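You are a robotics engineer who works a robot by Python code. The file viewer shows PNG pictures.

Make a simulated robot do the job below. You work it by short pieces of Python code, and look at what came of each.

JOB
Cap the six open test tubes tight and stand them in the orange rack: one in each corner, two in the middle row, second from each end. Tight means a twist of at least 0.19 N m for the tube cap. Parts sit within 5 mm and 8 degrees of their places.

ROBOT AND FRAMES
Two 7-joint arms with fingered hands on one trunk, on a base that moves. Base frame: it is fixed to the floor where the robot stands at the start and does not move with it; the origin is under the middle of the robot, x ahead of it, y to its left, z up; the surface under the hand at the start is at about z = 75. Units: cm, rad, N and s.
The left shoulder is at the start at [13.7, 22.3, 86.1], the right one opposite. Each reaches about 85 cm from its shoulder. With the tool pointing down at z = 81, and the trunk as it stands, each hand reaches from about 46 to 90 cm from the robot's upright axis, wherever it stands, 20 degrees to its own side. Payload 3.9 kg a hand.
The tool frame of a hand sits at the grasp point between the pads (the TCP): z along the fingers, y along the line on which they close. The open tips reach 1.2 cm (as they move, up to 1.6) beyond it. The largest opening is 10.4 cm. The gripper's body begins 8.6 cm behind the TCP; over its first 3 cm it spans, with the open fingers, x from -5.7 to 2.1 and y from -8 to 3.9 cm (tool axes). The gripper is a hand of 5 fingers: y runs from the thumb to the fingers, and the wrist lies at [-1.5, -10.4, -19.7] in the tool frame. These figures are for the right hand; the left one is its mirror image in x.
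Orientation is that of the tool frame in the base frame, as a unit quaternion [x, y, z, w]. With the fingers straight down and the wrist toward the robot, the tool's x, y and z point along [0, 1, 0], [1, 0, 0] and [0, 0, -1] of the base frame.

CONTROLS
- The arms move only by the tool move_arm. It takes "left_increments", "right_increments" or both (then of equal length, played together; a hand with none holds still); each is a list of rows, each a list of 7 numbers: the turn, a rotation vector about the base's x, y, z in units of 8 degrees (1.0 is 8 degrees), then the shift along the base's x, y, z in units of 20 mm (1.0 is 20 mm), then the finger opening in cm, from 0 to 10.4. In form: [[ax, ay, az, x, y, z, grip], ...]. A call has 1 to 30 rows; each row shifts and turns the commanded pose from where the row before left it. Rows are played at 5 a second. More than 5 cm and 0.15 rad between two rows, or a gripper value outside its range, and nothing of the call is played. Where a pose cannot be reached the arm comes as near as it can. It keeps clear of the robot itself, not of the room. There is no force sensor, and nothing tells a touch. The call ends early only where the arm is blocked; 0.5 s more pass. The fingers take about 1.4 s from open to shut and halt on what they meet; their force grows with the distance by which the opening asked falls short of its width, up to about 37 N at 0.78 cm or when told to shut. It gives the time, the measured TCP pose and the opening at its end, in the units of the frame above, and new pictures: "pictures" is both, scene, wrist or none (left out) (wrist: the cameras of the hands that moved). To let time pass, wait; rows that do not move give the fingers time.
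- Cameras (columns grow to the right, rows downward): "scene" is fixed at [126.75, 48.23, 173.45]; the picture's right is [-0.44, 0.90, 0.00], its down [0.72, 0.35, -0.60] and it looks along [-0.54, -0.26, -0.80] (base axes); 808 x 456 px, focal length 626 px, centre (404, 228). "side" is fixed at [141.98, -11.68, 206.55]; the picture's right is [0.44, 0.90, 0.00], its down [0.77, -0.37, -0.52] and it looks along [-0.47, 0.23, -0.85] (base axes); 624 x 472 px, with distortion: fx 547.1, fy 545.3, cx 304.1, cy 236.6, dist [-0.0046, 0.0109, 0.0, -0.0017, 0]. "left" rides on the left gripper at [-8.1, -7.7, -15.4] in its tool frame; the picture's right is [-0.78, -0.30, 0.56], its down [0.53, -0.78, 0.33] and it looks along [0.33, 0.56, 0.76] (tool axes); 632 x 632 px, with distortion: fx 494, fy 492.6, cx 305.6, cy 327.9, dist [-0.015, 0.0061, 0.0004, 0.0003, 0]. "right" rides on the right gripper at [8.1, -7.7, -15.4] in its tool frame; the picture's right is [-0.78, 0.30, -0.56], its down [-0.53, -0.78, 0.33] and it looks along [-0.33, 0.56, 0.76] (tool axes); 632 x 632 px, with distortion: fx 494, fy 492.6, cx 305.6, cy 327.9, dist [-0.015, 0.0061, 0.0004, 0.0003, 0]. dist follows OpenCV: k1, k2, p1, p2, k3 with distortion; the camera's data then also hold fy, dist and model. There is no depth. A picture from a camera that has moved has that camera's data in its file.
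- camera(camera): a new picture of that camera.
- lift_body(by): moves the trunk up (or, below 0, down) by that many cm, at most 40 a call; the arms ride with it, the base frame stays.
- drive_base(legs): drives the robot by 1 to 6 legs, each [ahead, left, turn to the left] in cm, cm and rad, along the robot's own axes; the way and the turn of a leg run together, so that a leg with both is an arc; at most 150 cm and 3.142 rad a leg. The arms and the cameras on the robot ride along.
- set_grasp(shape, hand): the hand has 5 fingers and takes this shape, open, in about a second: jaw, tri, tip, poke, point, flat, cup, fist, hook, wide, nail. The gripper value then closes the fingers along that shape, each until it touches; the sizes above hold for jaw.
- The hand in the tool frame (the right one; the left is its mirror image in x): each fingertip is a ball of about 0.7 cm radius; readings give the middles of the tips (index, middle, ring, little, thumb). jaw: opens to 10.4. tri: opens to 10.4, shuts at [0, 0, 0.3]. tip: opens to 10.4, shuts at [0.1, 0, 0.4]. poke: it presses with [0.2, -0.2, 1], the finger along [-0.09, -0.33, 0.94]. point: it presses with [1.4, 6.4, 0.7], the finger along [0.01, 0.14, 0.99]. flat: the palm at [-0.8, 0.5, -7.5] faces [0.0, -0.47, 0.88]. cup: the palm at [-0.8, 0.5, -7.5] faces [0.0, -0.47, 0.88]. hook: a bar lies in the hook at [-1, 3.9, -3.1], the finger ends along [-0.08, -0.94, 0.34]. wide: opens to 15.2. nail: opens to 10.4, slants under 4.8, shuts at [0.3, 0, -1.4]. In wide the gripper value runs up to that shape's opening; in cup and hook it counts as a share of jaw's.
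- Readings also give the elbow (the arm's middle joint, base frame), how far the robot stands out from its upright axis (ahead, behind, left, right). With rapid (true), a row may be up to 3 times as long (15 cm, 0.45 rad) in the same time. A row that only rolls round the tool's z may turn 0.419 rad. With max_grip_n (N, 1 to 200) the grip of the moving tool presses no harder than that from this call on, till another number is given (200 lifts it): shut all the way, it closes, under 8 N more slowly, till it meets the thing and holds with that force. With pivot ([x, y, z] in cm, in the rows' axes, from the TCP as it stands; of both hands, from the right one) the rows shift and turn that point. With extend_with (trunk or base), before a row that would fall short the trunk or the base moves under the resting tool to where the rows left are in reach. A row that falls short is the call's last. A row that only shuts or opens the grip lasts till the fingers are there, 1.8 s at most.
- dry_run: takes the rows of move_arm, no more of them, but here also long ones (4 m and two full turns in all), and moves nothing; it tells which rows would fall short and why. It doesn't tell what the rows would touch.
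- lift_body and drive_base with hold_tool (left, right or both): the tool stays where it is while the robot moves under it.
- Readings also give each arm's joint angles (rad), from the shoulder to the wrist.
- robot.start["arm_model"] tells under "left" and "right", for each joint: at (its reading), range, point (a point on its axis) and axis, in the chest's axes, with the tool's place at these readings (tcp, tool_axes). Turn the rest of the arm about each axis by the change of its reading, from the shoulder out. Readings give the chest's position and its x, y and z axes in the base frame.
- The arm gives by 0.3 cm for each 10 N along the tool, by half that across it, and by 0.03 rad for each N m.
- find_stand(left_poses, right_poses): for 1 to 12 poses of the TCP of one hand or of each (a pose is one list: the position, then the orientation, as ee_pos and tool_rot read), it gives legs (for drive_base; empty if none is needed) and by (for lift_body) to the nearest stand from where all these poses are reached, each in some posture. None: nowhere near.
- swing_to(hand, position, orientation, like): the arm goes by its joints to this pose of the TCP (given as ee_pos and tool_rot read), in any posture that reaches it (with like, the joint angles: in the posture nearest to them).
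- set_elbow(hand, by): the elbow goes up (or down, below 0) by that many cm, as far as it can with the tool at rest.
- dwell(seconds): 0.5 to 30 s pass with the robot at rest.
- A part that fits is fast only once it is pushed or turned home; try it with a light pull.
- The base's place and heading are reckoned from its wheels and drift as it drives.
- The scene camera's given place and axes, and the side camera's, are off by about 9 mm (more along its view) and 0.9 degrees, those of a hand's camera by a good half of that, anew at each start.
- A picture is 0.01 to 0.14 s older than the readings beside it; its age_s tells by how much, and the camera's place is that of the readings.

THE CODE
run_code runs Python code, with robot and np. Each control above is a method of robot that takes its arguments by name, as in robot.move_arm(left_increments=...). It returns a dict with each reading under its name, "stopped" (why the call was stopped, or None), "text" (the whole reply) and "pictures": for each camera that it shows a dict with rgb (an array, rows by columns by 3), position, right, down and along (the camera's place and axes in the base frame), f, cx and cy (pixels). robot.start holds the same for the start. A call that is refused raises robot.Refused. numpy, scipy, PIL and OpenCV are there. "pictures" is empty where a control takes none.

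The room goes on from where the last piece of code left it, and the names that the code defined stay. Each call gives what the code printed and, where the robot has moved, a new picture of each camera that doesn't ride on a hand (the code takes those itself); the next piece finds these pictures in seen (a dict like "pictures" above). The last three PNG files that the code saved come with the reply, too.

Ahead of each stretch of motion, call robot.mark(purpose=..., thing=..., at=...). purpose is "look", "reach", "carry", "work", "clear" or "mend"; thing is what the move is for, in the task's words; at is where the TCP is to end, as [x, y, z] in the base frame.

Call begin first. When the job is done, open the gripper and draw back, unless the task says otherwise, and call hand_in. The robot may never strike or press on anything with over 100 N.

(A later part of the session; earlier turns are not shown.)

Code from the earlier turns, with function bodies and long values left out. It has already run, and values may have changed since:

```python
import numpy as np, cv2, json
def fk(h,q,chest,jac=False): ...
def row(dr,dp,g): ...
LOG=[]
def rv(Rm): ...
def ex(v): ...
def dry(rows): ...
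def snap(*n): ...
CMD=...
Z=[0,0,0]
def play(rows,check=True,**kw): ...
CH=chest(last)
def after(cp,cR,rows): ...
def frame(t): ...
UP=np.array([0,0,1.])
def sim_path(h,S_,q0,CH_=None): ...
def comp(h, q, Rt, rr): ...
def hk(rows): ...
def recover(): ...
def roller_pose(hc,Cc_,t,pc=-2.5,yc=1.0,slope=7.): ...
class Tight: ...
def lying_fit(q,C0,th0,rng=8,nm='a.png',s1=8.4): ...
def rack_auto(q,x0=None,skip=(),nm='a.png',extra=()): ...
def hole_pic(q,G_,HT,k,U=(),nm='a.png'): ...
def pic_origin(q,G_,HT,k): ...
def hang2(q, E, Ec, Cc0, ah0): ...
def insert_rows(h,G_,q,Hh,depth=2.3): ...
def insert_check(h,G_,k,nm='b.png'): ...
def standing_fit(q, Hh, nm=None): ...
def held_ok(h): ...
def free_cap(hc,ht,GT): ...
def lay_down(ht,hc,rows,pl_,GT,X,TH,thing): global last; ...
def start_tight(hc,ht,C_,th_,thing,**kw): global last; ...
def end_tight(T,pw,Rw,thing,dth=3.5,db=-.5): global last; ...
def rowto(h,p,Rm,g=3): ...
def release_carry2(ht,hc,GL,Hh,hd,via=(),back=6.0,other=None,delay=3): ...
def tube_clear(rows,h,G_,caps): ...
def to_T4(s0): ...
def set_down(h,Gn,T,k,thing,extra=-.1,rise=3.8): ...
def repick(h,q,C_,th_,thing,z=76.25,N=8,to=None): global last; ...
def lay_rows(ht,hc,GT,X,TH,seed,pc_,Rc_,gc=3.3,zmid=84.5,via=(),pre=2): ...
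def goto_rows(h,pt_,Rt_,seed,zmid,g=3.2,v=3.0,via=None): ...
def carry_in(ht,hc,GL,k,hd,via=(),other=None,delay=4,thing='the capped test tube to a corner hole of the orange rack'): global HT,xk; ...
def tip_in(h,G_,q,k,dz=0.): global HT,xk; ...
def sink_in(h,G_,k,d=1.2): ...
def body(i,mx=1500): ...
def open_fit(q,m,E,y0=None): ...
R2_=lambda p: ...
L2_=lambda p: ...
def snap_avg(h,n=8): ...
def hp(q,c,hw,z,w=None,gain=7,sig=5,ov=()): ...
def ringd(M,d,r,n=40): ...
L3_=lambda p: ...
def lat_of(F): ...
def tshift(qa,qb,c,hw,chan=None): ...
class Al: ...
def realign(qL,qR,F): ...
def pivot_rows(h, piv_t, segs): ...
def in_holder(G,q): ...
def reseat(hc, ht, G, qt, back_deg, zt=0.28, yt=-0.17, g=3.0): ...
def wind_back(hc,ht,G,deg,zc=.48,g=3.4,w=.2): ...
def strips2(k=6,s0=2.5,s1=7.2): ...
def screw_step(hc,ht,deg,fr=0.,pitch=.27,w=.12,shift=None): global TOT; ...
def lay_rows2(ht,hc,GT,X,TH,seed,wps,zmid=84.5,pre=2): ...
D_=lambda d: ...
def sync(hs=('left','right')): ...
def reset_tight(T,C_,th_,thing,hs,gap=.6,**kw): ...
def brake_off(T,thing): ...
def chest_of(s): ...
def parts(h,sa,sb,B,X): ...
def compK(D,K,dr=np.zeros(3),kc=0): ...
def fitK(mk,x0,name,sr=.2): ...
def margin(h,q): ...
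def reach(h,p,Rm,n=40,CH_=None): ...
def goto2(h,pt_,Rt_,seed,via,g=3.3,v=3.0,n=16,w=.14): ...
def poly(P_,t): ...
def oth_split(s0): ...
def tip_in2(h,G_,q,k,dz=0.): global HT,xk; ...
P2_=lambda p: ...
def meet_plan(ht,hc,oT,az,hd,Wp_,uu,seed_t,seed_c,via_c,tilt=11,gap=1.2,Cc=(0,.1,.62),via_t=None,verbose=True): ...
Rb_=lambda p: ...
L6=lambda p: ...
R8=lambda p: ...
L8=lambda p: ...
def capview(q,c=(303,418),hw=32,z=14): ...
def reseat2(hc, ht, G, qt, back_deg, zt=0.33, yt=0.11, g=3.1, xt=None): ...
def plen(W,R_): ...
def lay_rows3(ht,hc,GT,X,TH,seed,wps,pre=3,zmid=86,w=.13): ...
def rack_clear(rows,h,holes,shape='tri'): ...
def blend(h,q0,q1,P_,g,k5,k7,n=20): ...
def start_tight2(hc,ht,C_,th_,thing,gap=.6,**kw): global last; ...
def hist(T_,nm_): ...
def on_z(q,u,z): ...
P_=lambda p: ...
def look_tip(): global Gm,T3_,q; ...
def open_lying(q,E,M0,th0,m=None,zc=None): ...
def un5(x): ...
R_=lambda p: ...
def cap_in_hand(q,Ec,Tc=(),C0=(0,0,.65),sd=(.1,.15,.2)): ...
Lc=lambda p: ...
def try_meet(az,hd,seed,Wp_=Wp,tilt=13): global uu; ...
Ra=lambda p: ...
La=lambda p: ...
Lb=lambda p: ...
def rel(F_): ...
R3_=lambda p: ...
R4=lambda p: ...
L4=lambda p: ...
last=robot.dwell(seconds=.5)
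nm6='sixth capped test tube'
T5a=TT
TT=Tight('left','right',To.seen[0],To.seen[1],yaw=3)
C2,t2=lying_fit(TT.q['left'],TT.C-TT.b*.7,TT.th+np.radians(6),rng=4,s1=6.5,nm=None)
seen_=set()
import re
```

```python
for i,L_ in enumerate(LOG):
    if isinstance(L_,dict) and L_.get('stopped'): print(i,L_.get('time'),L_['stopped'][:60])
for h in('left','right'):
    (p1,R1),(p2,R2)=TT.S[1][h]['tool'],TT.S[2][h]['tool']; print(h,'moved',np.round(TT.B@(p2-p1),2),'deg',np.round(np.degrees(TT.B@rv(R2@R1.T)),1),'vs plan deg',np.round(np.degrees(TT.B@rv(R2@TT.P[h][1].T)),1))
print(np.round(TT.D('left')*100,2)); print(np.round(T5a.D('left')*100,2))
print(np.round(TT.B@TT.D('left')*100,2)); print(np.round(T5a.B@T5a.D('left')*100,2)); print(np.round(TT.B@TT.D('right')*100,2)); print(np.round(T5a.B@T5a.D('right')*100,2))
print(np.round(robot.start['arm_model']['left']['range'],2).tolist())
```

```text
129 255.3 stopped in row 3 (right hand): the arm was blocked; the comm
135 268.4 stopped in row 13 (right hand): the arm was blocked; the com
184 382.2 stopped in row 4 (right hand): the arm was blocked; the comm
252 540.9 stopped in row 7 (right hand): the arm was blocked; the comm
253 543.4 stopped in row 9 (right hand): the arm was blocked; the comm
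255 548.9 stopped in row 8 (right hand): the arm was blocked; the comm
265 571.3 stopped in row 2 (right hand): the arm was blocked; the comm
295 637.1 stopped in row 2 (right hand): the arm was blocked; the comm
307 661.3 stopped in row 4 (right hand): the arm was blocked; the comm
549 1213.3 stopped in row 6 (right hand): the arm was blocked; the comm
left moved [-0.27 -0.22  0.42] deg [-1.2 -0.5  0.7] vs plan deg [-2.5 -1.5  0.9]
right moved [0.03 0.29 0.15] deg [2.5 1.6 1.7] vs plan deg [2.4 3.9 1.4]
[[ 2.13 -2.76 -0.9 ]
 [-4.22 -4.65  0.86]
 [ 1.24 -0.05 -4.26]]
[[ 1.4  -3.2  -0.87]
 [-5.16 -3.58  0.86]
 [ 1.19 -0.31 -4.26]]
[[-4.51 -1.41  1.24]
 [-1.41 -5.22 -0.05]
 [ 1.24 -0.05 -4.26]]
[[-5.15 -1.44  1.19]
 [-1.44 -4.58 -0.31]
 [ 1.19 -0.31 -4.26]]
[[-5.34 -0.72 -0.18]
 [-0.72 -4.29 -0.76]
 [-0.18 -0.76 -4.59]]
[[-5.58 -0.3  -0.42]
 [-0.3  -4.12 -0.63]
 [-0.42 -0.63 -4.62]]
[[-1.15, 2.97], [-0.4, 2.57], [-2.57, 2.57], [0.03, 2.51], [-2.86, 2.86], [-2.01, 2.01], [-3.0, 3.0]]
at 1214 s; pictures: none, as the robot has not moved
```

```python
def taus(T_,S_,h,F_=None):
    q=S_[h]; p,Rm=q['tool']; pc_,Rc_=S_['cmd'][h]; e=p-pc_; w=rv(Rm@Rc_.T); X=T_.X[h].copy(); r_=X-p; qq=q['state'][h+'_joint angles']
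    if F_ is None:
        C_=comp(h,qq,Rm,r_); D=np.array([-(e_[:3]/10+np.cross(e_[3:]/1e3,r_)) for e_ in (C_@T_.B.T).T]).T; F_=np.linalg.solve(-D,e+np.cross(w,r_))
    Fw=T_.B.T@np.array(F_,float); J=fk(h,qq,CH,jac=True)[3].copy(); J[:3]/=100
    return np.round(F_),np.round(J.T@np.r_[Fw,np.cross(r_/100,Fw)],1),np.round(qq,2)
for k_ in('T0_','T1_','TTold','T2a','T5a'):
    T_=globals()[k_]
    for S_ in T_.S:
        o=taus(T_,S_,'right')
        if o[0][2]>30: print(k_,*o)
print('now',*taus(TT,TT.S[1],'right')); print('now',*taus(TT,TT.S[2],'right',[3,-23,52]))
for k_ in('T0_','TTold','T2a','T5a'):
    T_=globals()[k_]
    for S_ in T_.S:
        o=taus(T_,S_,'left')
        if o[0][2]>30: print('L',k_,*o)
print('L now',*taus(TT,TT.S[1],'left')); print('L now',*taus(TT,TT.S[2],'left',[0,18,50]))
```

```text
T0_ [ 5. -4. 49.] [16.5 -3.7 14.9  7.5  4.4  4.8  0.6] [ 1.36  0.59 -2.25  1.34 -0.25  0.6   0.74]
T0_ [  7. -25.  52.] [ 8.8 -2.6  7.8 12.4  4.2  9.3  0.6] [ 1.34  0.52 -2.23  1.2  -0.35  0.79  0.95]
T1_ [ 6. -0. 50.] [18.7 -3.6 17.3  6.7  3.1  6.2  0.6] [ 1.42  0.64 -2.4   1.48  0.16  0.39  0.49]
T1_ [  7. -22.  52.] [ 9.9 -5.2 11.1 14.1  3.2  9.5  0.6] [ 1.42  0.57 -2.4   1.36 -0.03  0.56  0.82]
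T1_ [  4. -23.  50.] [ 8.7 -4.   9.  13.4  3.9  8.6  0.6] [ 1.34  0.6  -2.23  1.3  -0.29  0.65  1.04]
TTold [ 6. -2. 50.] [17.1 -4.7 16.   8.8  4.9  4.2  0.6] [ 1.29  0.66 -2.14  1.36 -0.38  0.6   0.81]
TTold [  6. -24.  55.] [10.  -3.3  9.2 13.3  4.6  9.4  0.6] [ 1.32  0.56 -2.2   1.23 -0.35  0.78  0.93]
T2a [ 6. -0. 52.] [19.4 -5.9 18.5 11.1  4.8  0.6  0.7] [ 1.13  0.78 -1.89  1.5  -0.76  0.47  1.18]
T2a [  9. -20.  53.] [11.  -7.4 11.7 16.   5.9  6.1  0.7] [ 1.18  0.7  -1.92  1.36 -0.7   0.66  1.26]
T2a [  5. -19.  52.] [11.3 -5.6 11.1 14.2  6.   6.4  0.8] [ 1.18  0.67 -1.92  1.31 -0.68  0.72  1.28]
T5a [ 7. -2. 53.] [19.  -4.6 17.9  8.2  4.4  5.4  0.7] [ 1.38  0.63 -2.3   1.41 -0.12  0.51  0.68]
T5a [  7. -20.  51.] [10.3 -4.3 10.2 12.5  4.3  8.3  0.7] [ 1.36  0.57 -2.25  1.27 -0.28  0.7   0.94]
T5a [  4. -23.  51.] [ 9.2 -3.   8.4 12.3  4.2  9.1  0.7] [ 1.34  0.55 -2.22  1.21 -0.32  0.77  1.01]
now [ 3.  2. 51.] [20.  -3.6 16.8  5.7  6.   3.6  0.7] [ 1.3   0.58 -2.13  1.23 -0.4   0.78  0.75]
now [  3 -23  52] [10.4 -0.   7.6 10.3  4.3  8.9  0.7] [ 1.3   0.56 -2.13  1.18 -0.39  0.86  0.77]
L T0_ [-2.  1. 47.] [17.5 -7.6 11.2  6.  -5.5 -2.4  0.7] [ 0.94  0.08 -1.82  1.61  0.34 -1.75  2.12]
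L T0_ [ 1. 12. 53.] [23.6 -2.8 12.6  2.6 -7.7 -4.9  1. ] [ 0.93  0.05 -1.84  1.61  0.34 -1.79  2.16]
L T0_ [ 1.  0. 50.] [17.5 -6.9 10.4  5.8 -5.9 -3.9  0.7] [ 0.93  0.04 -1.85  1.63  0.33 -1.8   2.17]
L TTold [-1.  4. 47.] [18.1 -5.6 11.2  4.4 -5.5 -3.   0.7] [ 0.97  0.06 -1.86  1.61  0.37 -1.73  2.14]
L TTold [ 1. 15. 51.] [24.  -1.3 12.6  0.9 -7.8 -5.2  1. ] [ 0.97  0.04 -1.88  1.62  0.37 -1.77  2.18]
L TTold [ 6.  3. 52.] [18.5 -4.  10.5  4.3 -6.  -5.1  0.9] [ 0.96  0.04 -1.89  1.64  0.36 -1.78  2.19]
L T2a [ 4. -2. 48.] [16.7 -3.6 10.9  3.7 -4.5 -3.5  0.6] [ 1.14  0.09 -2.04  1.66  0.44 -1.55  2.14]
L T2a [ 6. 12. 54.] [24.4  0.3 13.2 -0.8 -7.2 -5.8  1. ] [ 1.12  0.08 -2.04  1.69  0.42 -1.6   2.17]
L T2a [ 2. 15. 46.] [23.5  0.6 12.2 -2.3 -7.6 -5.5  1. ] [ 1.1   0.07 -2.04  1.71  0.41 -1.63  2.18]
L T2a [ 3.  5. 46.] [18.9 -2.3 10.9  1.1 -6.3 -4.9  0.8] [ 1.1   0.06 -2.05  1.72  0.4  -1.65  2.19]
L T5a [ 1.  2. 48.] [18.1 -2.4 10.2  0.1 -4.4  4.3  0.7] [ 1.25 -0.03 -2.18  1.63 -2.51  1.53 -0.79]
L T5a [ 1. 16. 52.] [25.5  1.2 11.5 -3.9 -7.2  6.7  1.1] [ 1.19 -0.02 -2.13  1.65 -2.57  1.61 -0.81]
L T5a [ 0. 12. 46.] [21.8 -0.5 10.2 -2.3 -6.8  6.   0.9] [ 1.15 -0.02 -2.1   1.67 -2.61  1.66 -0.81]
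L T5a [-2.  6. 45.] [18.9 -3.5 10.2 -0.  -6.3  5.2  0.7] [ 1.15 -0.03 -2.11  1.68 -2.62  1.68 -0.8 ]
L now [-4.  6. 44.] [18.5 -4.5 10.3  1.5 -5.3  3.5  0.7] [ 1.05 -0.03 -1.95  1.54 -2.58  1.76 -0.8 ]
L now [ 0 18 50] [24.2  1.  10.7 -1.2 -7.   6.1  0.9] [ 1.   -0.02 -1.9   1.56 -2.66  1.83 -0.82]
at 1214 s; pictures: none, as the robot has not moved
```

```python
qL,qR=snap('left','right'); recover()
C2,t2=lying_fit(qL,C2,t2,rng=3,s1=6.5,nm=None)
T5b=TT; TT=Tight('left','right',C2,t2,yaw=2); rows={}
for h in('left','right'):
    pre=[row(Z,UP*.55,.6)]; p,Rm=after(*CMD[h],pre); pk,Rk=TT.P[h]; pk=pk+UP*.6
    rs=[]; v=rv(Rk@Rm.T); K=TT.K if h=='right' else np.zeros(3); k0,k1=p+Rm@K,pk+Rk@K; p_,R_2=p,Rm
    for t,up_ in((.35,.1),(.75,.1),(1,0)):
        Rn=ex(v*t)@Rm; pn=k0+(k1-k0)*t+UP*up_-Rn@K; rs.append(row(rv(Rn@R_2.T),pn-p_,.6)); p_,R_2=pn,Rn
    rows[h]=pre+rs; print(h,np.round(TT.B@(k1-k0),2),np.round(np.degrees(v),1))
print(hk(rows).min(),dry(rows))
robot.mark(purpose='mend',thing=nm6+' (set the knuckles anew after the stop)',at=[float(v) for v in TT.P['right'][0]+UP*.6])
play(rows,free=False); sync(); TT.snap(); TT.hov={h:TT.q[h]['tool'][0]-CMD[h][0] for h in('left','right')}; TT.errs('hover')
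C3,t3=lying_fit(TT.q['left'],C2,t2,rng=4,s1=6.5,nm='c.png'); print('moved',np.round(TT.B@(C3-C2),2),'turned %.1f'%np.degrees(t3-t2)); TT.seen=(C3,t3)
```

```text
left [63.86 16.16 73.95] [0.09 0.02 0.32]
right [73.66  9.49 73.26] [ 0.19 -0.01  0.3 ]
cap [65.1  16.52 76.08] th 136.4
left [0.26 0.   0.29] [-0.7  2.8  0.3]
right [-0.13 -0.01  0.23] [-1.  -4.5 -0.1]
2.6 every row is in reach
   left err [-0.06  0.07  0.17] [-0.    0.   -0.01]
   right err [ 0.11 -0.2  -0.05] [-0.01 -0.01 -0.  ]
left bookkeeping off by [-0.04 -0.03 -0.03]
right bookkeeping off by [0.05 0.   0.01]
  hover left  err [0.03 0.08 0.14] mrad [ 7.  2. -6.] force (a,b,z) [1. 1. 3.] at [0.03 0.03 0.71] tips [[-0.73, 0.16, -5.18], [1.0, 0.23, -4.97], [2.71, -0.06, -5.4]]
  hover right err [-0.12 -0.05 -0.05] mrad [ -0. -18.  -5.] force (a,b,z) [-1. -0. -2.] at [-0.15 -0.01  0.57] tips [[0.74, 0.25, -5.24], [-0.97, 0.16, -4.9], [-2.71, -0.1, -5.41]]
cap [65.23 16.72 76.09] th 137.0
moved [0.04 0.23 0.01] turned 0.6
at 1216 s; pictures: scene, side, c.png
```

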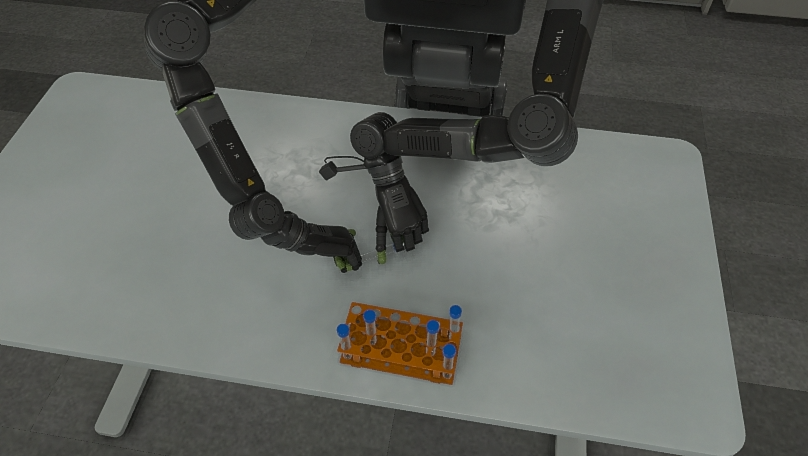

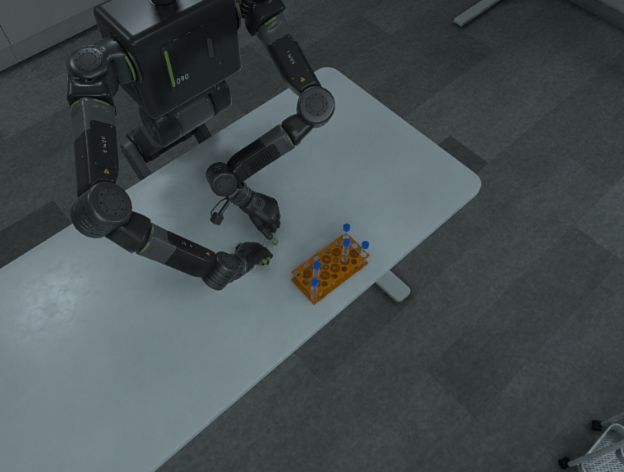

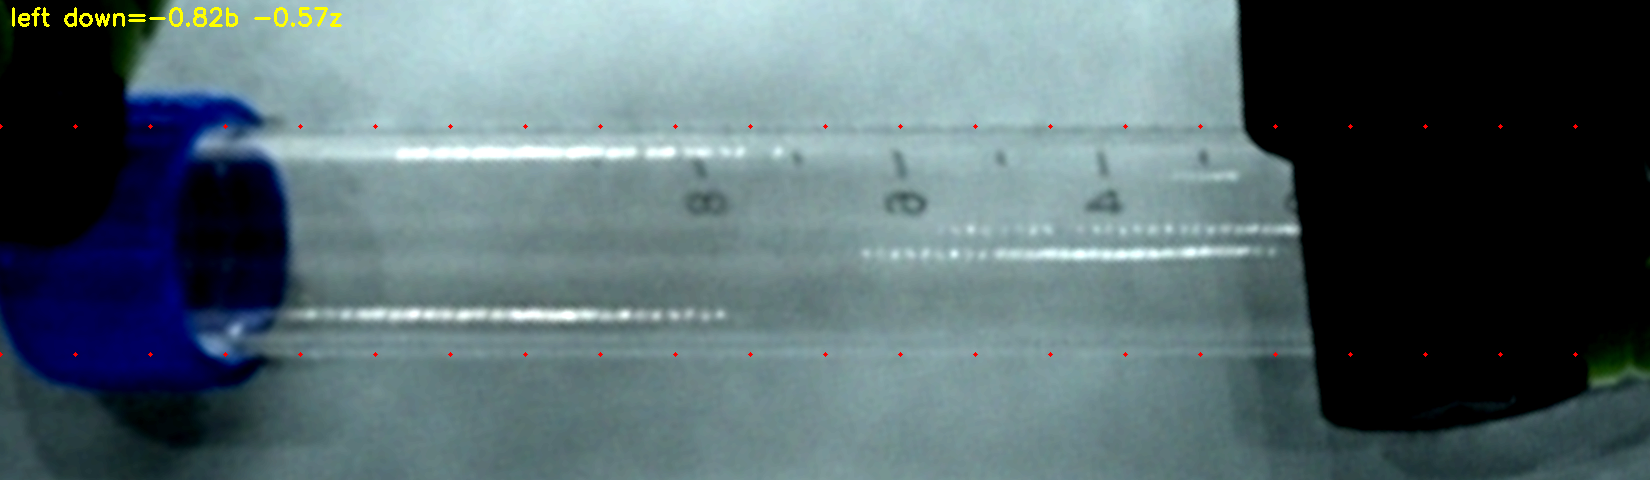

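```python
for h in('left','right'): CMD[h]=(CMD[h][0],TT.q[h]['tool'][1])
sync()
To=TT; TT=Tight('left','right',To.seen[0]-To.b*.04,To.seen[1],yaw=2); TT.snap(); TT.hov={h:TT.q[h]['tool'][0]-CMD[h][0] for h in('left','right')}; TT.errs('hover')
TT.press(Nc=52,Nb=53,pre=1); print(last['stopped']); TT.pics(2)
C2,t2=lying_fit(TT.q['left'],TT.C,TT.th,rng=4,s1=6.5,nm=None); print('moved',np.round(TT.B@(C2-TT.C),2),'turned %.1f'%np.degrees(t2-TT.th))
```

```text
left bookkeeping off by [-0.04 -0.02  0.01]
right bookkeeping off by [ 0.07 -0.07  0.01]
  hover left  err [0.01 0.12 0.14] mrad [0. 0. 0.] force (a,b,z) [1. 2. 3.] at [ 0.   -0.15  0.71] tips [[-0.73, 0.16, -5.18], [1.0, 0.23, -4.97], [2.71, -0.06, -5.4]]
  hover right err [-0.02 -0.05 -0.06] mrad [0. 0. 0.] force (a,b,z) [-0. -1. -1.] at [-0.2  -0.32  0.57] tips [[0.74, 0.25, -5.24], [-0.97, 0.16, -4.9], [-2.71, -0.1, -5.41]]
2.8
   left err [ 0.58 -0.21  1.87] [ 0.   -0.03 -0.  ]
   right err [0.06 0.27 2.03] [ 0.03  0.02 -0.01]
  pressed left  err [-0.59  0.23  1.87] mrad [-25. -20.   1.] force (a,b,z) [-0.  3. 45.] at [ 0.01  0.17 -0.29] tips [[-0.65, 0.06, -5.6], [1.0, 0.23, -4.97], [2.71, -0.06, -5.4]]
  pressed right err [0.17 0.29 2.08] mrad [ -6.  40. -10.] force (a,b,z) [ 1. -2. 49.] at [-0.13 -0.07 -0.27] tips [[0.8, 0.24, -5.1], [-0.83, 0.21, -5.02], [-2.71, -0.1, -5.41]]
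None
cap [65.14 16.65 76.09] th 136.8
moved [ 0.02 -0.07 -0.  ] turned -0.2
at 1218 s; pictures: scene, side, a.png, b.png
```

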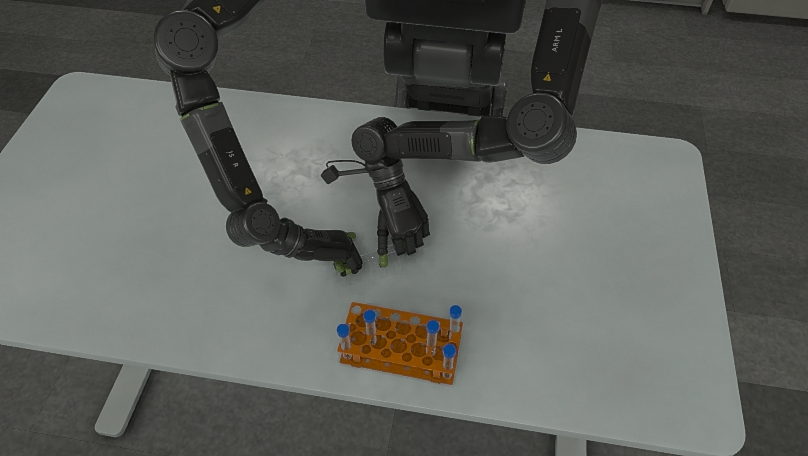

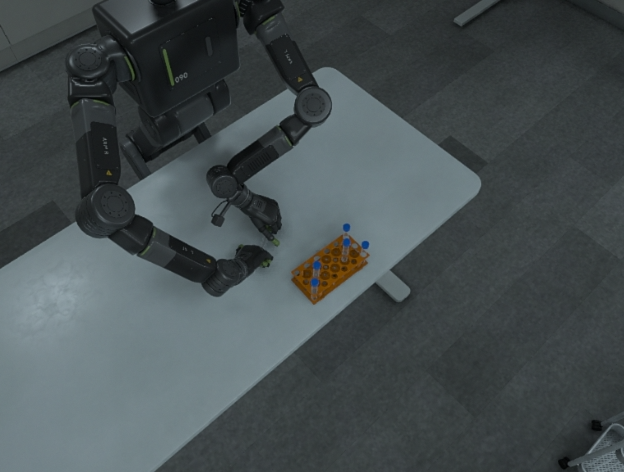

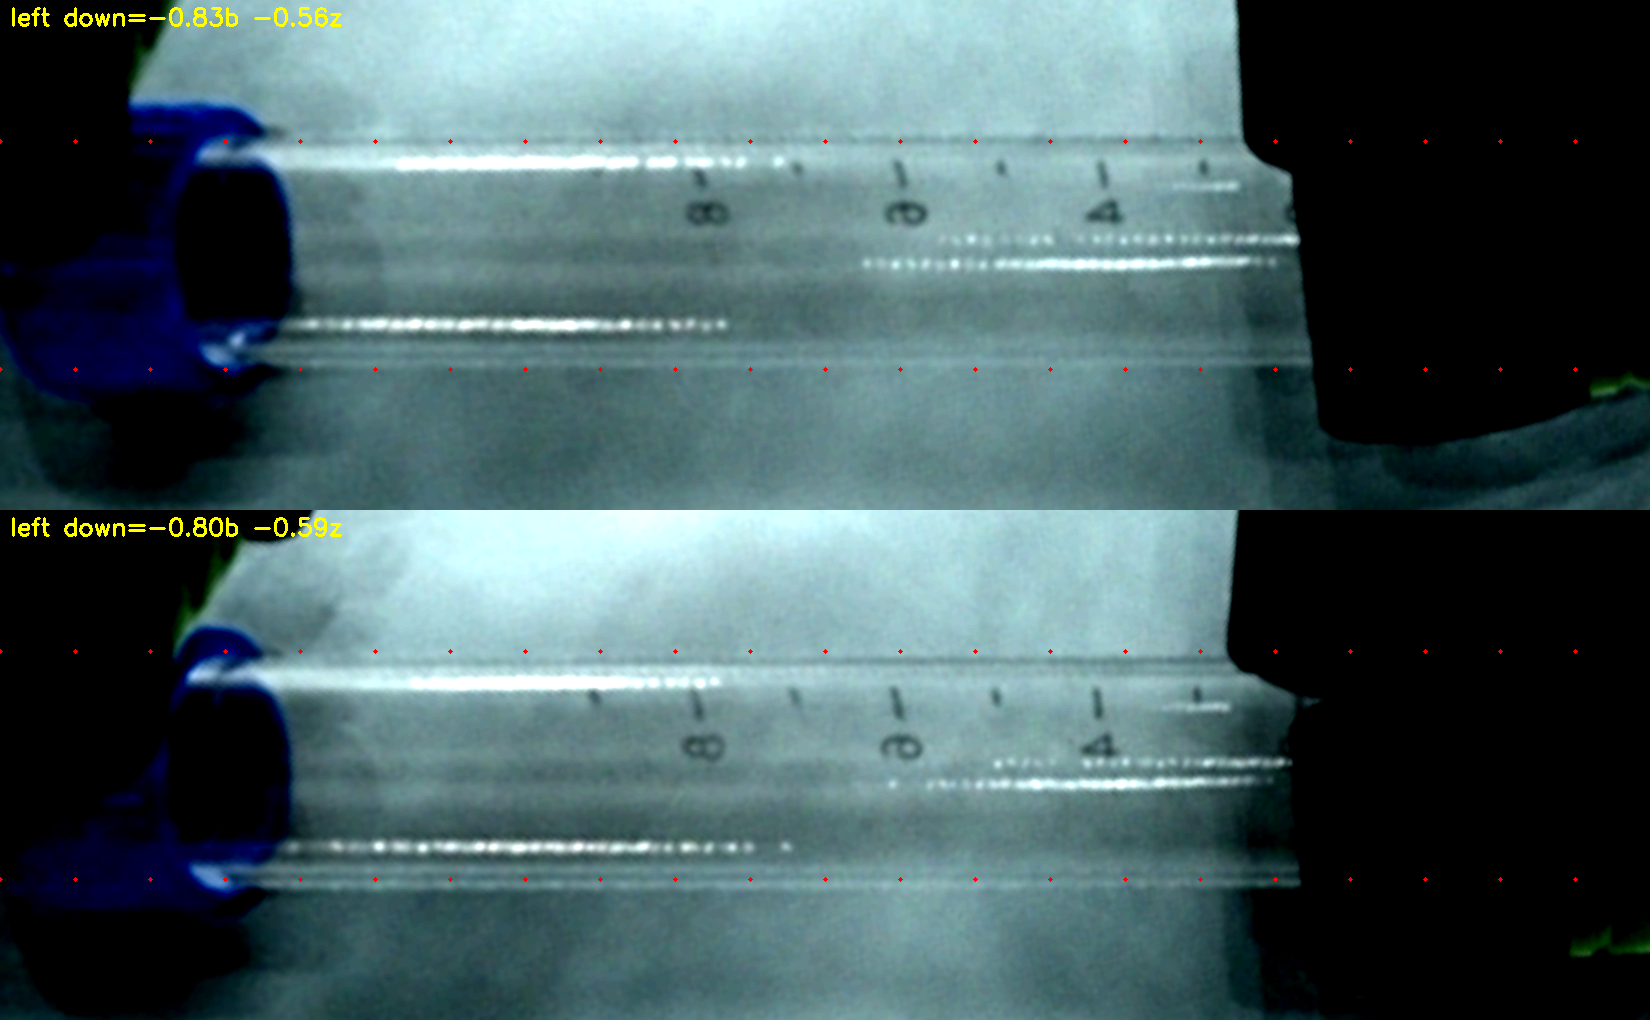

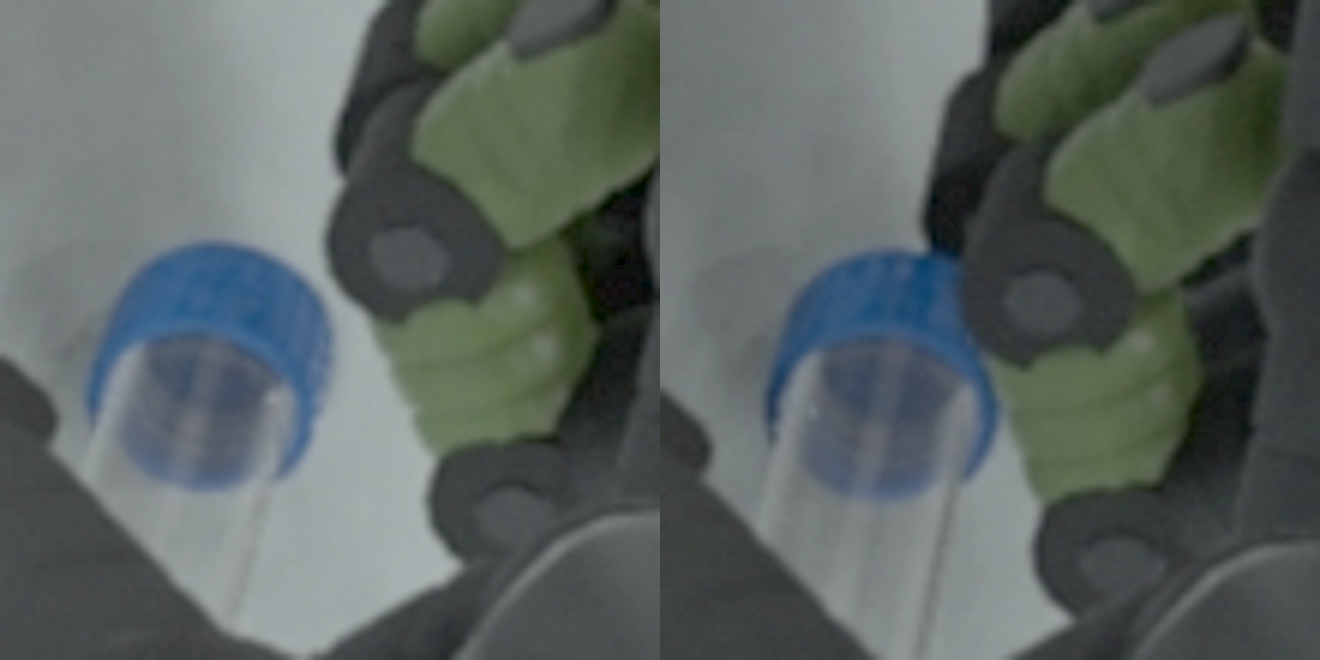

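```python
def roll_s(s,Fb,Fc,db,dc,turn,uc=0,ub=0,f1=(.22,.3,.28,.15,.05,0,0,0,0,0,0,0),f2=(0,0,.03,.08,.11,.13,.13,.13,.13,.12,.09,.05)):
    p,Rm=CMD[s.ht]; wb=s.D(s.ht)@np.array([0,-Fb,0.])+UP*ub; wc=s.D(s.hc)@np.array([0,Fc,0.])+UP*uc
    rb_=[];rc_=[]
    for x,y in zip(f1,f2):
        v=s.a*np.radians(turn)*y; R2=ex(v)@Rm; rb_.append(row(v,wb*x+s.b*db*y+(Rm-R2)@s.K,.6)); Rm=R2; rc_.append(row(Z,wc*x-s.b*dc*y,.6))
    robot.mark(purpose='work',thing='tube cap (roll it tight on the table while the knuckle groove brakes the tube)',at=[float(v) for v in CMD[s.hc][0]+wc-s.b*dc])
    play({s.ht:rb_,s.hc:rc_},free=False); s.snap(); s.errs('rolled')
roll_s(TT,Fb=18,Fc=13,db=.15,dc=1.4,turn=10,uc=-.05,ub=-.03); print(last['stopped']); TT.pics(2); hist(TT,'T5c')
C2,t2=lying_fit(TT.q['left'],TT.C-TT.b*.6,TT.th+np.radians(5),rng=4,s1=6.5,nm=None); print('moved',np.round(TT.B@(C2-TT.C),2),'turned %.1f'%np.degrees(t2-TT.th))
```

```text
right err [-0.17  0.12  2.13] [0.1  0.   0.01]
   left err [1.81 0.83 2.24] [ 0.01 -0.04  0.02]
STOPPED stopped in row 10 (right hand): the arm was blocked; the commanded pose is now the measured one
  rolled left  err [0.06 0.03 0.06] mrad [ 1. -2. -0.] force (a,b,z) [2. 0. 2.] at [-0.28 -0.29  0.1 ] tips [[-0.73, -0.33, -5.15], [1.0, 0.23, -4.97], [2.71, -0.06, -5.4]]
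  rolled right err [0.02 0.04 0.04] mrad [-2. -3. -1.] force (a,b,z) [0. 1. 1.] at [ 0.07  0.2  -0.19] tips [[0.88, 0.01, -5.17], [-1.07, 0.11, -5.0], [-2.71, -0.1, -5.41]]
stopped in row 10 (right hand): the arm was blocked; the commanded pose is now the measured one
T5c 0 l F[1. 2. 3.] e[0.01 0.12 0.14] w[0. 0. 0.] at b -0.15 | r F[-0. -1. -1.] e[-0.02 -0.05 -0.06] w[0. 0. 0.] at b -0.32
T5c 1 l F[-1.  3. 45.] e[-0.59  0.23  1.87] w[-25. -20.   1.] at b 0.17 | r F[ 1. -2. 48.] e[0.17 0.29 2.08] w[ -6.  40. -10.] at b -0.07
T5c 2 l F[2. 0. 2.] e[0.06 0.03 0.06] w[ 1. -2. -0.] at b -0.29 | r F[0. 1. 1.] e[0.02 0.04 0.04] w[-2. -3. -1.] at b 0.20
cap [64.62 15.66 76.09] th 140.6
moved [-0.27 -1.15 -0.  ] turned 3.6
at 1220 s; pictures: scene, side, a.png, b.png
```

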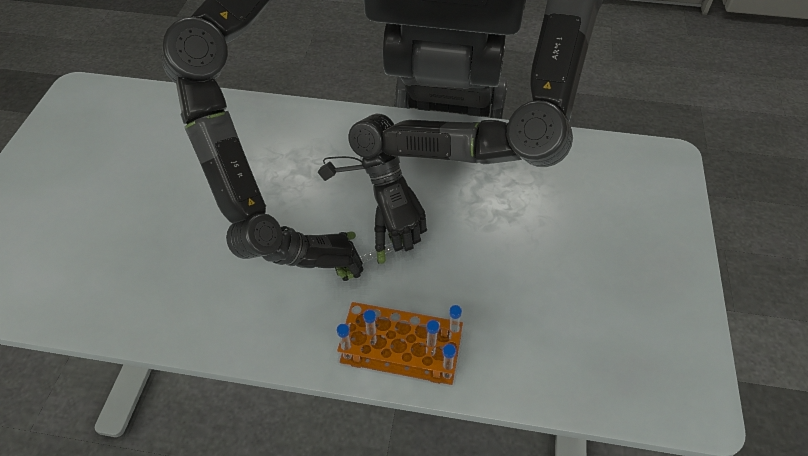

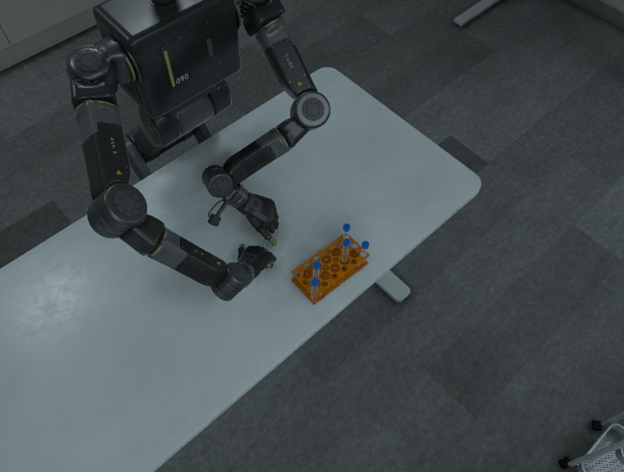

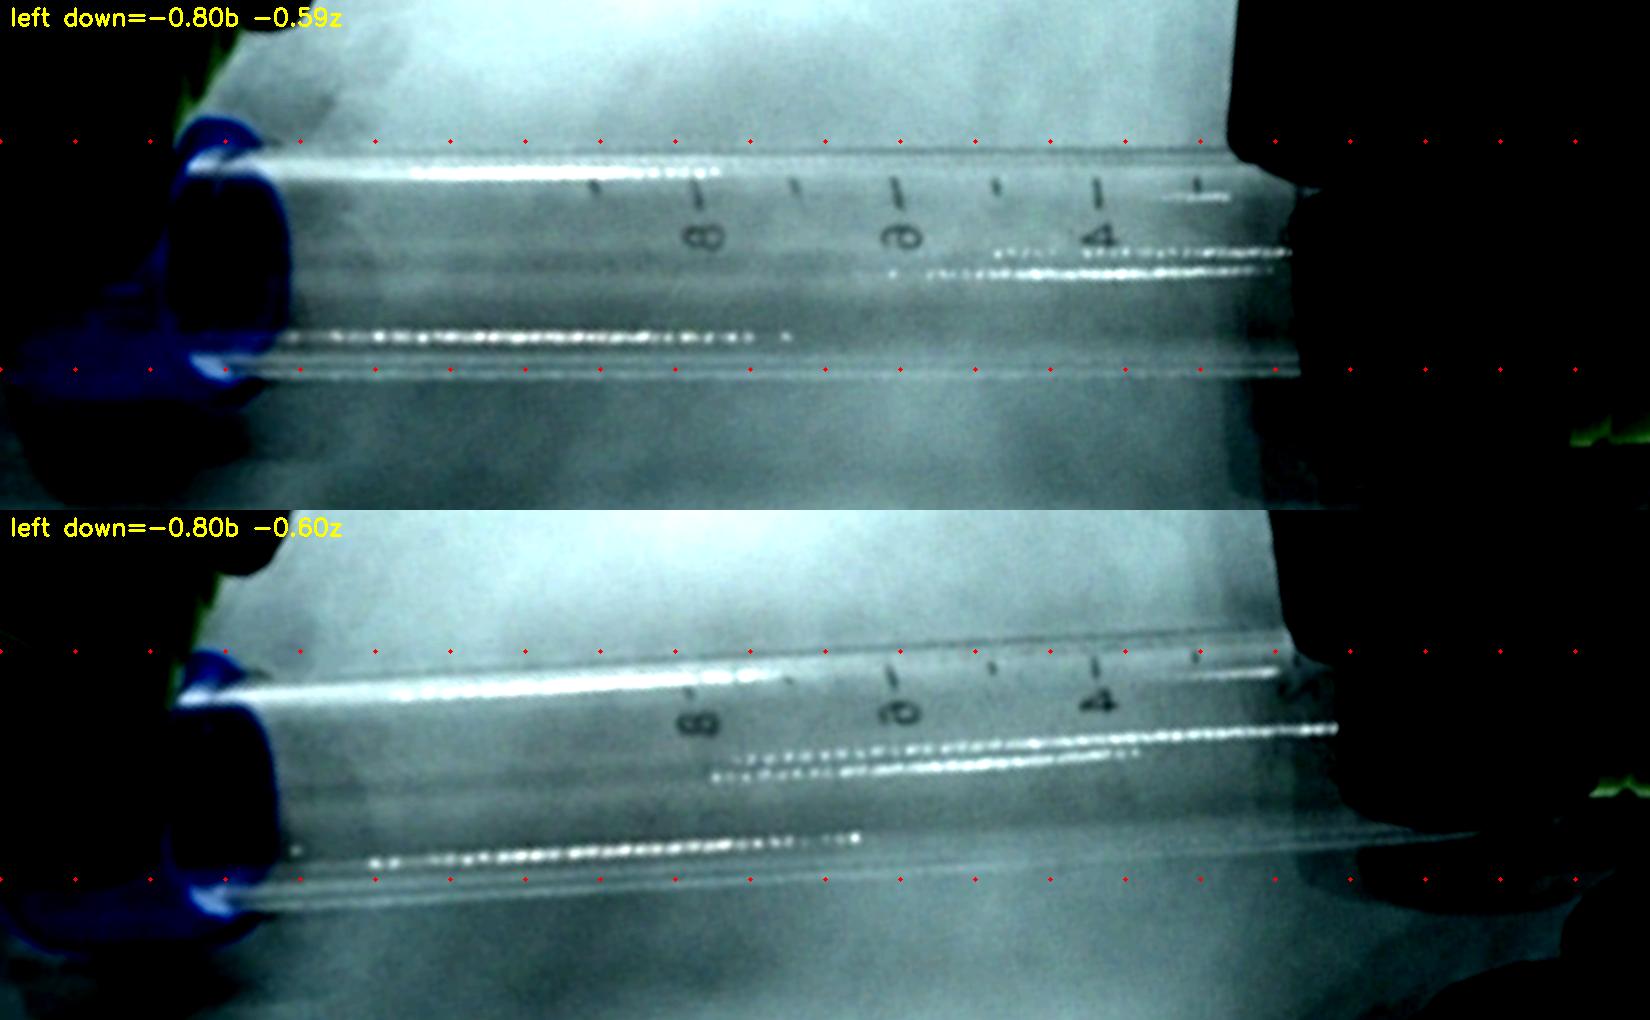

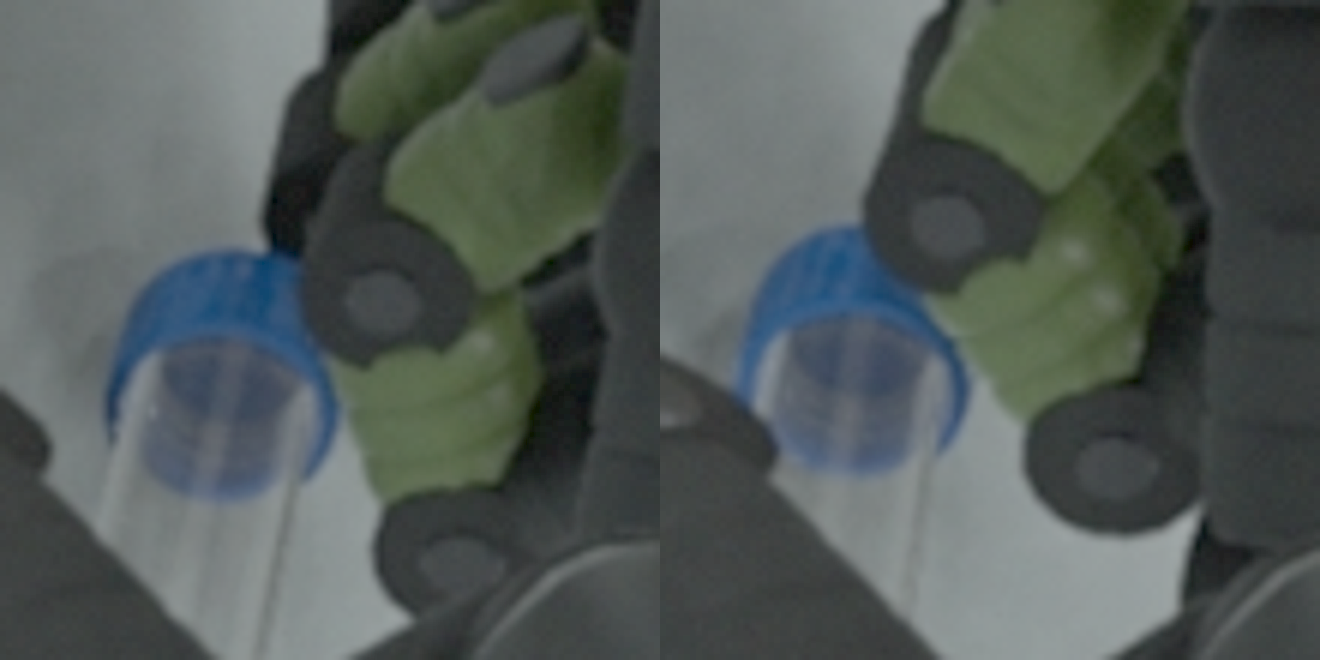

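```python
qL,qR=snap('left','right'); recover()
C2,t2=lying_fit(qL,TT.C-TT.b*.2,TT.th+np.radians(3.5),rng=3,s1=6.5,nm='c.png'); print('moved',np.round(TT.B@(C2-TT.C),2),'turned %.1f'%np.degrees(t2-TT.th))
for T_ in(T5b,TT):
  for h in('left','right'):
    (p1,R1),(p2,R2)=T_.S[1][h]['tool'],T_.S[2][h]['tool']; print(h,'moved',np.round(T_.B@(p2-p1),2),'mrad',np.round(1e3*(T_.B@rv(R2@R1.T))),'vs plan',np.round(1e3*(T_.B@rv(R2@T_.P[h][1].T))))
p,Rm=TT.P['left']; C_=comp('left',last['left_joint angles'],Rm,TT.X['left']-p)@TT.B.T; print(np.round(TT.B@C_[:3],3)); print(np.round(TT.B@C_[3:],3))
print(np.round(last['left_joint angles'],2),np.round(last['right_joint angles'],2))
```

```text
left [63.69 16.07 73.97] [-0.   -0.11  0.29]
right [74.15  9.86 73.29] [ 0.04 -0.04  0.2 ]
cap [65.07 16.52 76.08] th 140.7
moved [-0.02 -0.22 -0.  ] turned 3.7
left moved [-0.27 -0.22  0.42] mrad [-21.  -9.  12.] vs plan [-44. -27.  16.]
right moved [0.03 0.29 0.15] mrad [43. 29. 29.] vs plan [43. 69. 24.]
left moved [-0.28 -0.46  0.38] mrad [-14.  -6.  17.] vs plan [-39. -26.  18.]
right moved [0.19 0.26 0.09] mrad [111.  25.  30.] vs plan [105.  64.  18.]
[[ 0.42  0.13 -0.14]
 [ 0.13  0.52  0.01]
 [-0.13 -0.    0.41]]
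[[ 0.01  0.22 -0.61]
 [-0.16  0.09 -0.59]
 [ 0.79  0.75 -0.1 ]]
[ 0.96 -0.02 -1.85  1.55 -2.69  1.86 -0.82] [ 1.31  0.5  -2.14  1.11 -0.41  0.94  0.82]
at 1221 s; pictures: scene, side, c.png
```

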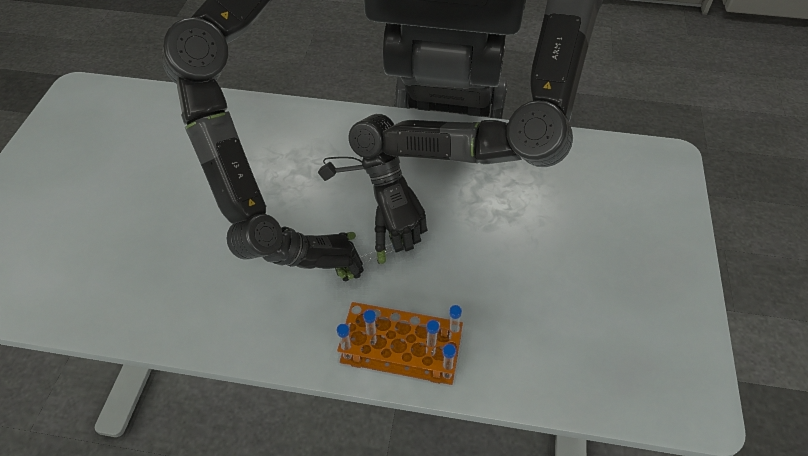

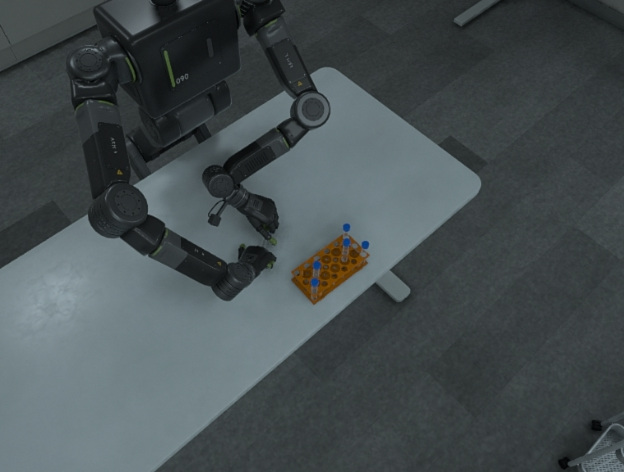

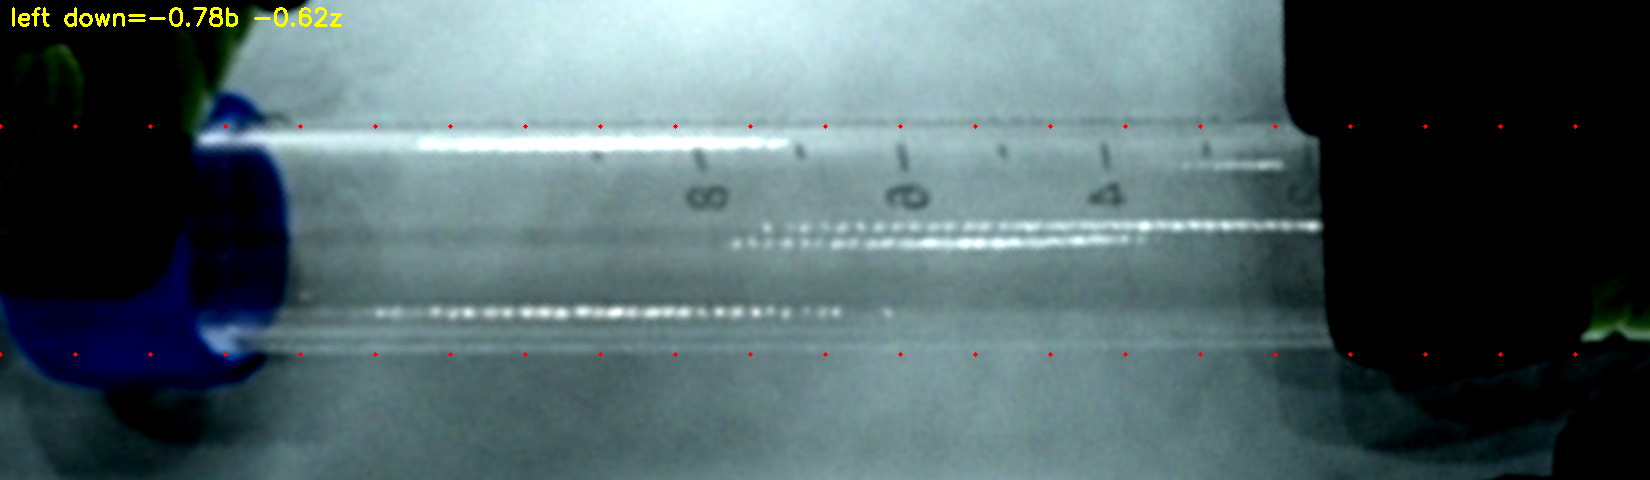

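```python
for h in('right','left'):
    J=fk(h,last[h+'_joint angles'],CH,jac=True)[3]; print(h); print(np.round(TT.B@J[3:],2))
for yawl in(2,-3,-6):
    pk,Rk=roller_pose('left',C2,t2+np.radians(yawl),pc=-1,yc=1.75,slope=8.)
    p,Rm=CMD['left']; pk=pk+np.array([0,0,-2.])-frame(t2)[1]*1.5; v=rv(Rk@Rm.T)
    print(yawl,np.round(sim_path('left',[(p+(pk-p)*t,ex(v*t)@Rm) for t in np.linspace(.1,1,10)],last['left_joint angles'])[-1],2))
for k_ in('T0_','T1_','TTold','T2a','T5a','T5b','TT'):
    T_=globals()[k_]; print(k_,' | '.join('%s %s'%(np.round(T_.B@(S_['left']['tool'][0]-T_.P['left'][0]),2),S_['left']['state']['left_fingertips'][0]) for S_ in T_.S))
```

```text
right
[[-0.85  0.15 -0.85  0.15  0.07  0.53  0.73]
 [-0.53 -0.23  0.47  0.66  0.74  0.55  0.11]
 [-0.   -0.96 -0.24  0.74 -0.67  0.65 -0.68]]
left
[[-0.85 -0.31  0.45  0.53  0.73 -0.67 -0.07]
 [-0.53  0.5  -0.68 -0.32  0.64  0.6  -0.65]
 [-0.    0.81  0.58 -0.78  0.23  0.45  0.76]]
2 [ 0.91 -0.06 -1.84  1.46 -2.66  1.85 -0.82  1.  ]
-3 [ 0.93 -0.04 -1.87  1.51 -2.68  1.81 -0.86  1.  ]
-6 [ 0.95 -0.03 -1.89  1.53 -2.69  1.79 -0.88  1.  ]
T0_ [-0.07  0.05 -0.24] [-0.79, 0.2, -5.48] | [-0.09 -1.01 -0.01] [-0.85, 0.02, -5.27] | [-0.21 -1.61 -0.14] [-0.82, 0.17, -5.26]
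T1_ [0.1  0.16 0.82] [-0.64, 0.17, -5.24] | [ 0.04  0.14 -0.22] [-0.65, 0.11, -5.51] | [-0.09 -1.22 -0.05] [-0.68, 0.14, -5.16] | [-0.24 -2.39 -0.01] [-0.87, 0.16, -5.16] | [-0.34 -2.83 -0.1 ] [-0.82, 0.21, -5.22]
TTold [-0.02  0.08  0.77] [-0.7, 0.17, -5.19] | [ 0.04  0.17 -0.21] [-0.78, 0.19, -5.49] | [-0.02 -1.06 -0.03] [-0.71, 0.01, -5.29] | [ 0.03 -1.57 -0.06] [-0.76, 0.13, -5.31]
T2a [0.19 0.   0.67] [-0.7, 0.22, -5.17] | [ 0.08  0.04 -0.19] [-0.77, 0.18, -5.49] | [ 0.02 -1.04 -0.03] [-0.68, 0.17, -5.08] | [-0.11 -2.25 -0.08] [-0.68, 0.17, -5.08] | [-0.21 -2.67 -0.12] [-0.68, 0.13, -5.29]
T5a [0.07 0.09 0.74] [-0.66, 0.18, -5.14] | [ 0.06  0.14 -0.22] [-0.79, 0.21, -5.46] | [-0.09 -1.25 -0.05] [-0.78, 0.07, -5.31] | [-0.25 -2.77 -0.06] [-0.86, 0.19, -5.14] | [-0.43 -3.08 -0.09] [-0.86, 0.19, -5.14]
T5b [-0.03  0.01  0.76] [-0.74, 0.09, -5.19] | [-0.13  0.28 -0.32] [-0.8, 0.21, -5.68] | [-0.41  0.06  0.09] [-0.71, -0.29, -4.82]
TT [ 0.   -0.15  0.71] [-0.73, 0.16, -5.18] | [ 0.01  0.17 -0.29] [-0.65, 0.06, -5.6] | [-0.28 -0.29  0.1 ] [-0.73, -0.33, -5.15]
at 1221 s; pictures: none, as the robot has not moved
```

```python
T5c=TT; TT=Tight('left','right',C2,t2,yaw=1.5); TT.P['left']=roller_pose('left',C2,t2+np.radians(-2),pc=-1,yc=1.85,slope=8.); rows={}
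for h in('left','right'):
    pre=[row(Z,UP*.6,.6)]; p,Rm=after(*CMD[h],pre); pk,Rk=TT.P[h]; pk=pk+UP*.6
    rs=[]; v=rv(Rk@Rm.T); K=TT.K if h=='right' else np.zeros(3); k0,k1=p+Rm@K,pk+Rk@K; p_,R_2=p,Rm
    for t,up_ in((.3,.12),(.7,.12),(1,0)):
        Rn=ex(v*t)@Rm; pn=k0+(k1-k0)*t+UP*up_-Rn@K; rs.append(row(rv(Rn@R_2.T),pn-p_,.6)); p_,R_2=pn,Rn
    rows[h]=pre+rs; print(h,np.round(TT.B@(k1-k0),2),np.round(np.degrees(v),1))
print(hk(rows).min(),dry(rows))
robot.mark(purpose='mend',thing=nm6+' (set the knuckles anew after the stop)',at=[float(v) for v in TT.P['right'][0]+UP*.6])
play(rows,free=False); TT.snap()
for h in('left','right'): CMD[h]=(CMD[h][0],ex(rv(TT.q[h]['tool'][1]@CMD[h][1].T)*.8)@CMD[h][1])
sync(); TT.S=[]; TT.snap(); TT.hov={h:TT.q[h]['tool'][0]-CMD[h][0] for h in('left','right')}; TT.errs('hover')
C3,t3=lying_fit(TT.q['left'],C2,t2,rng=4,s1=6.5,nm='c.png'); print('moved',np.round(TT.B@(C3-C2),2),'turned %.1f'%np.degrees(t3-t2)); TT.seen=(C3,t3)
```

```text
left [ 0.23 -0.43  0.27] [-0.7  2.5 -1.3]
right [ 0.03 -0.1   0.12] [ 2.2 -6.7  2.2]
2.4 every row is in reach
   left err [-0.09  0.04  0.01] [0. 0. 0.]
   right err [-0.    0.09  0.04] [-0.01 -0.   -0.  ]
left bookkeeping off by [-0.09 -0.09 -0.  ]
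right bookkeeping off by [ 0.06 -0.08 -0.03]
  hover left  err [0.03 0.14 0.06] mrad [1. 1. 0.] force (a,b,z) [0. 2. 2.] at [0.05 0.01 0.66] tips [[-0.77, 0.22, -5.09], [1.0, 0.23, -4.97], [2.71, -0.06, -5.4]]
  hover right err [0.14 0.08 0.04] mrad [ 1. -2. -0.] force (a,b,z) [3. 1. 0.] at [0.05 0.06 0.61] tips [[0.82, 0.12, -5.25], [-0.96, 0.25, -5.0], [-2.71, -0.1, -5.41]]
cap [65.07 16.69 76.09] th 140.3
moved [0.1  0.14 0.  ] turned -0.4
at 1222 s; pictures: scene, side, c.png
```

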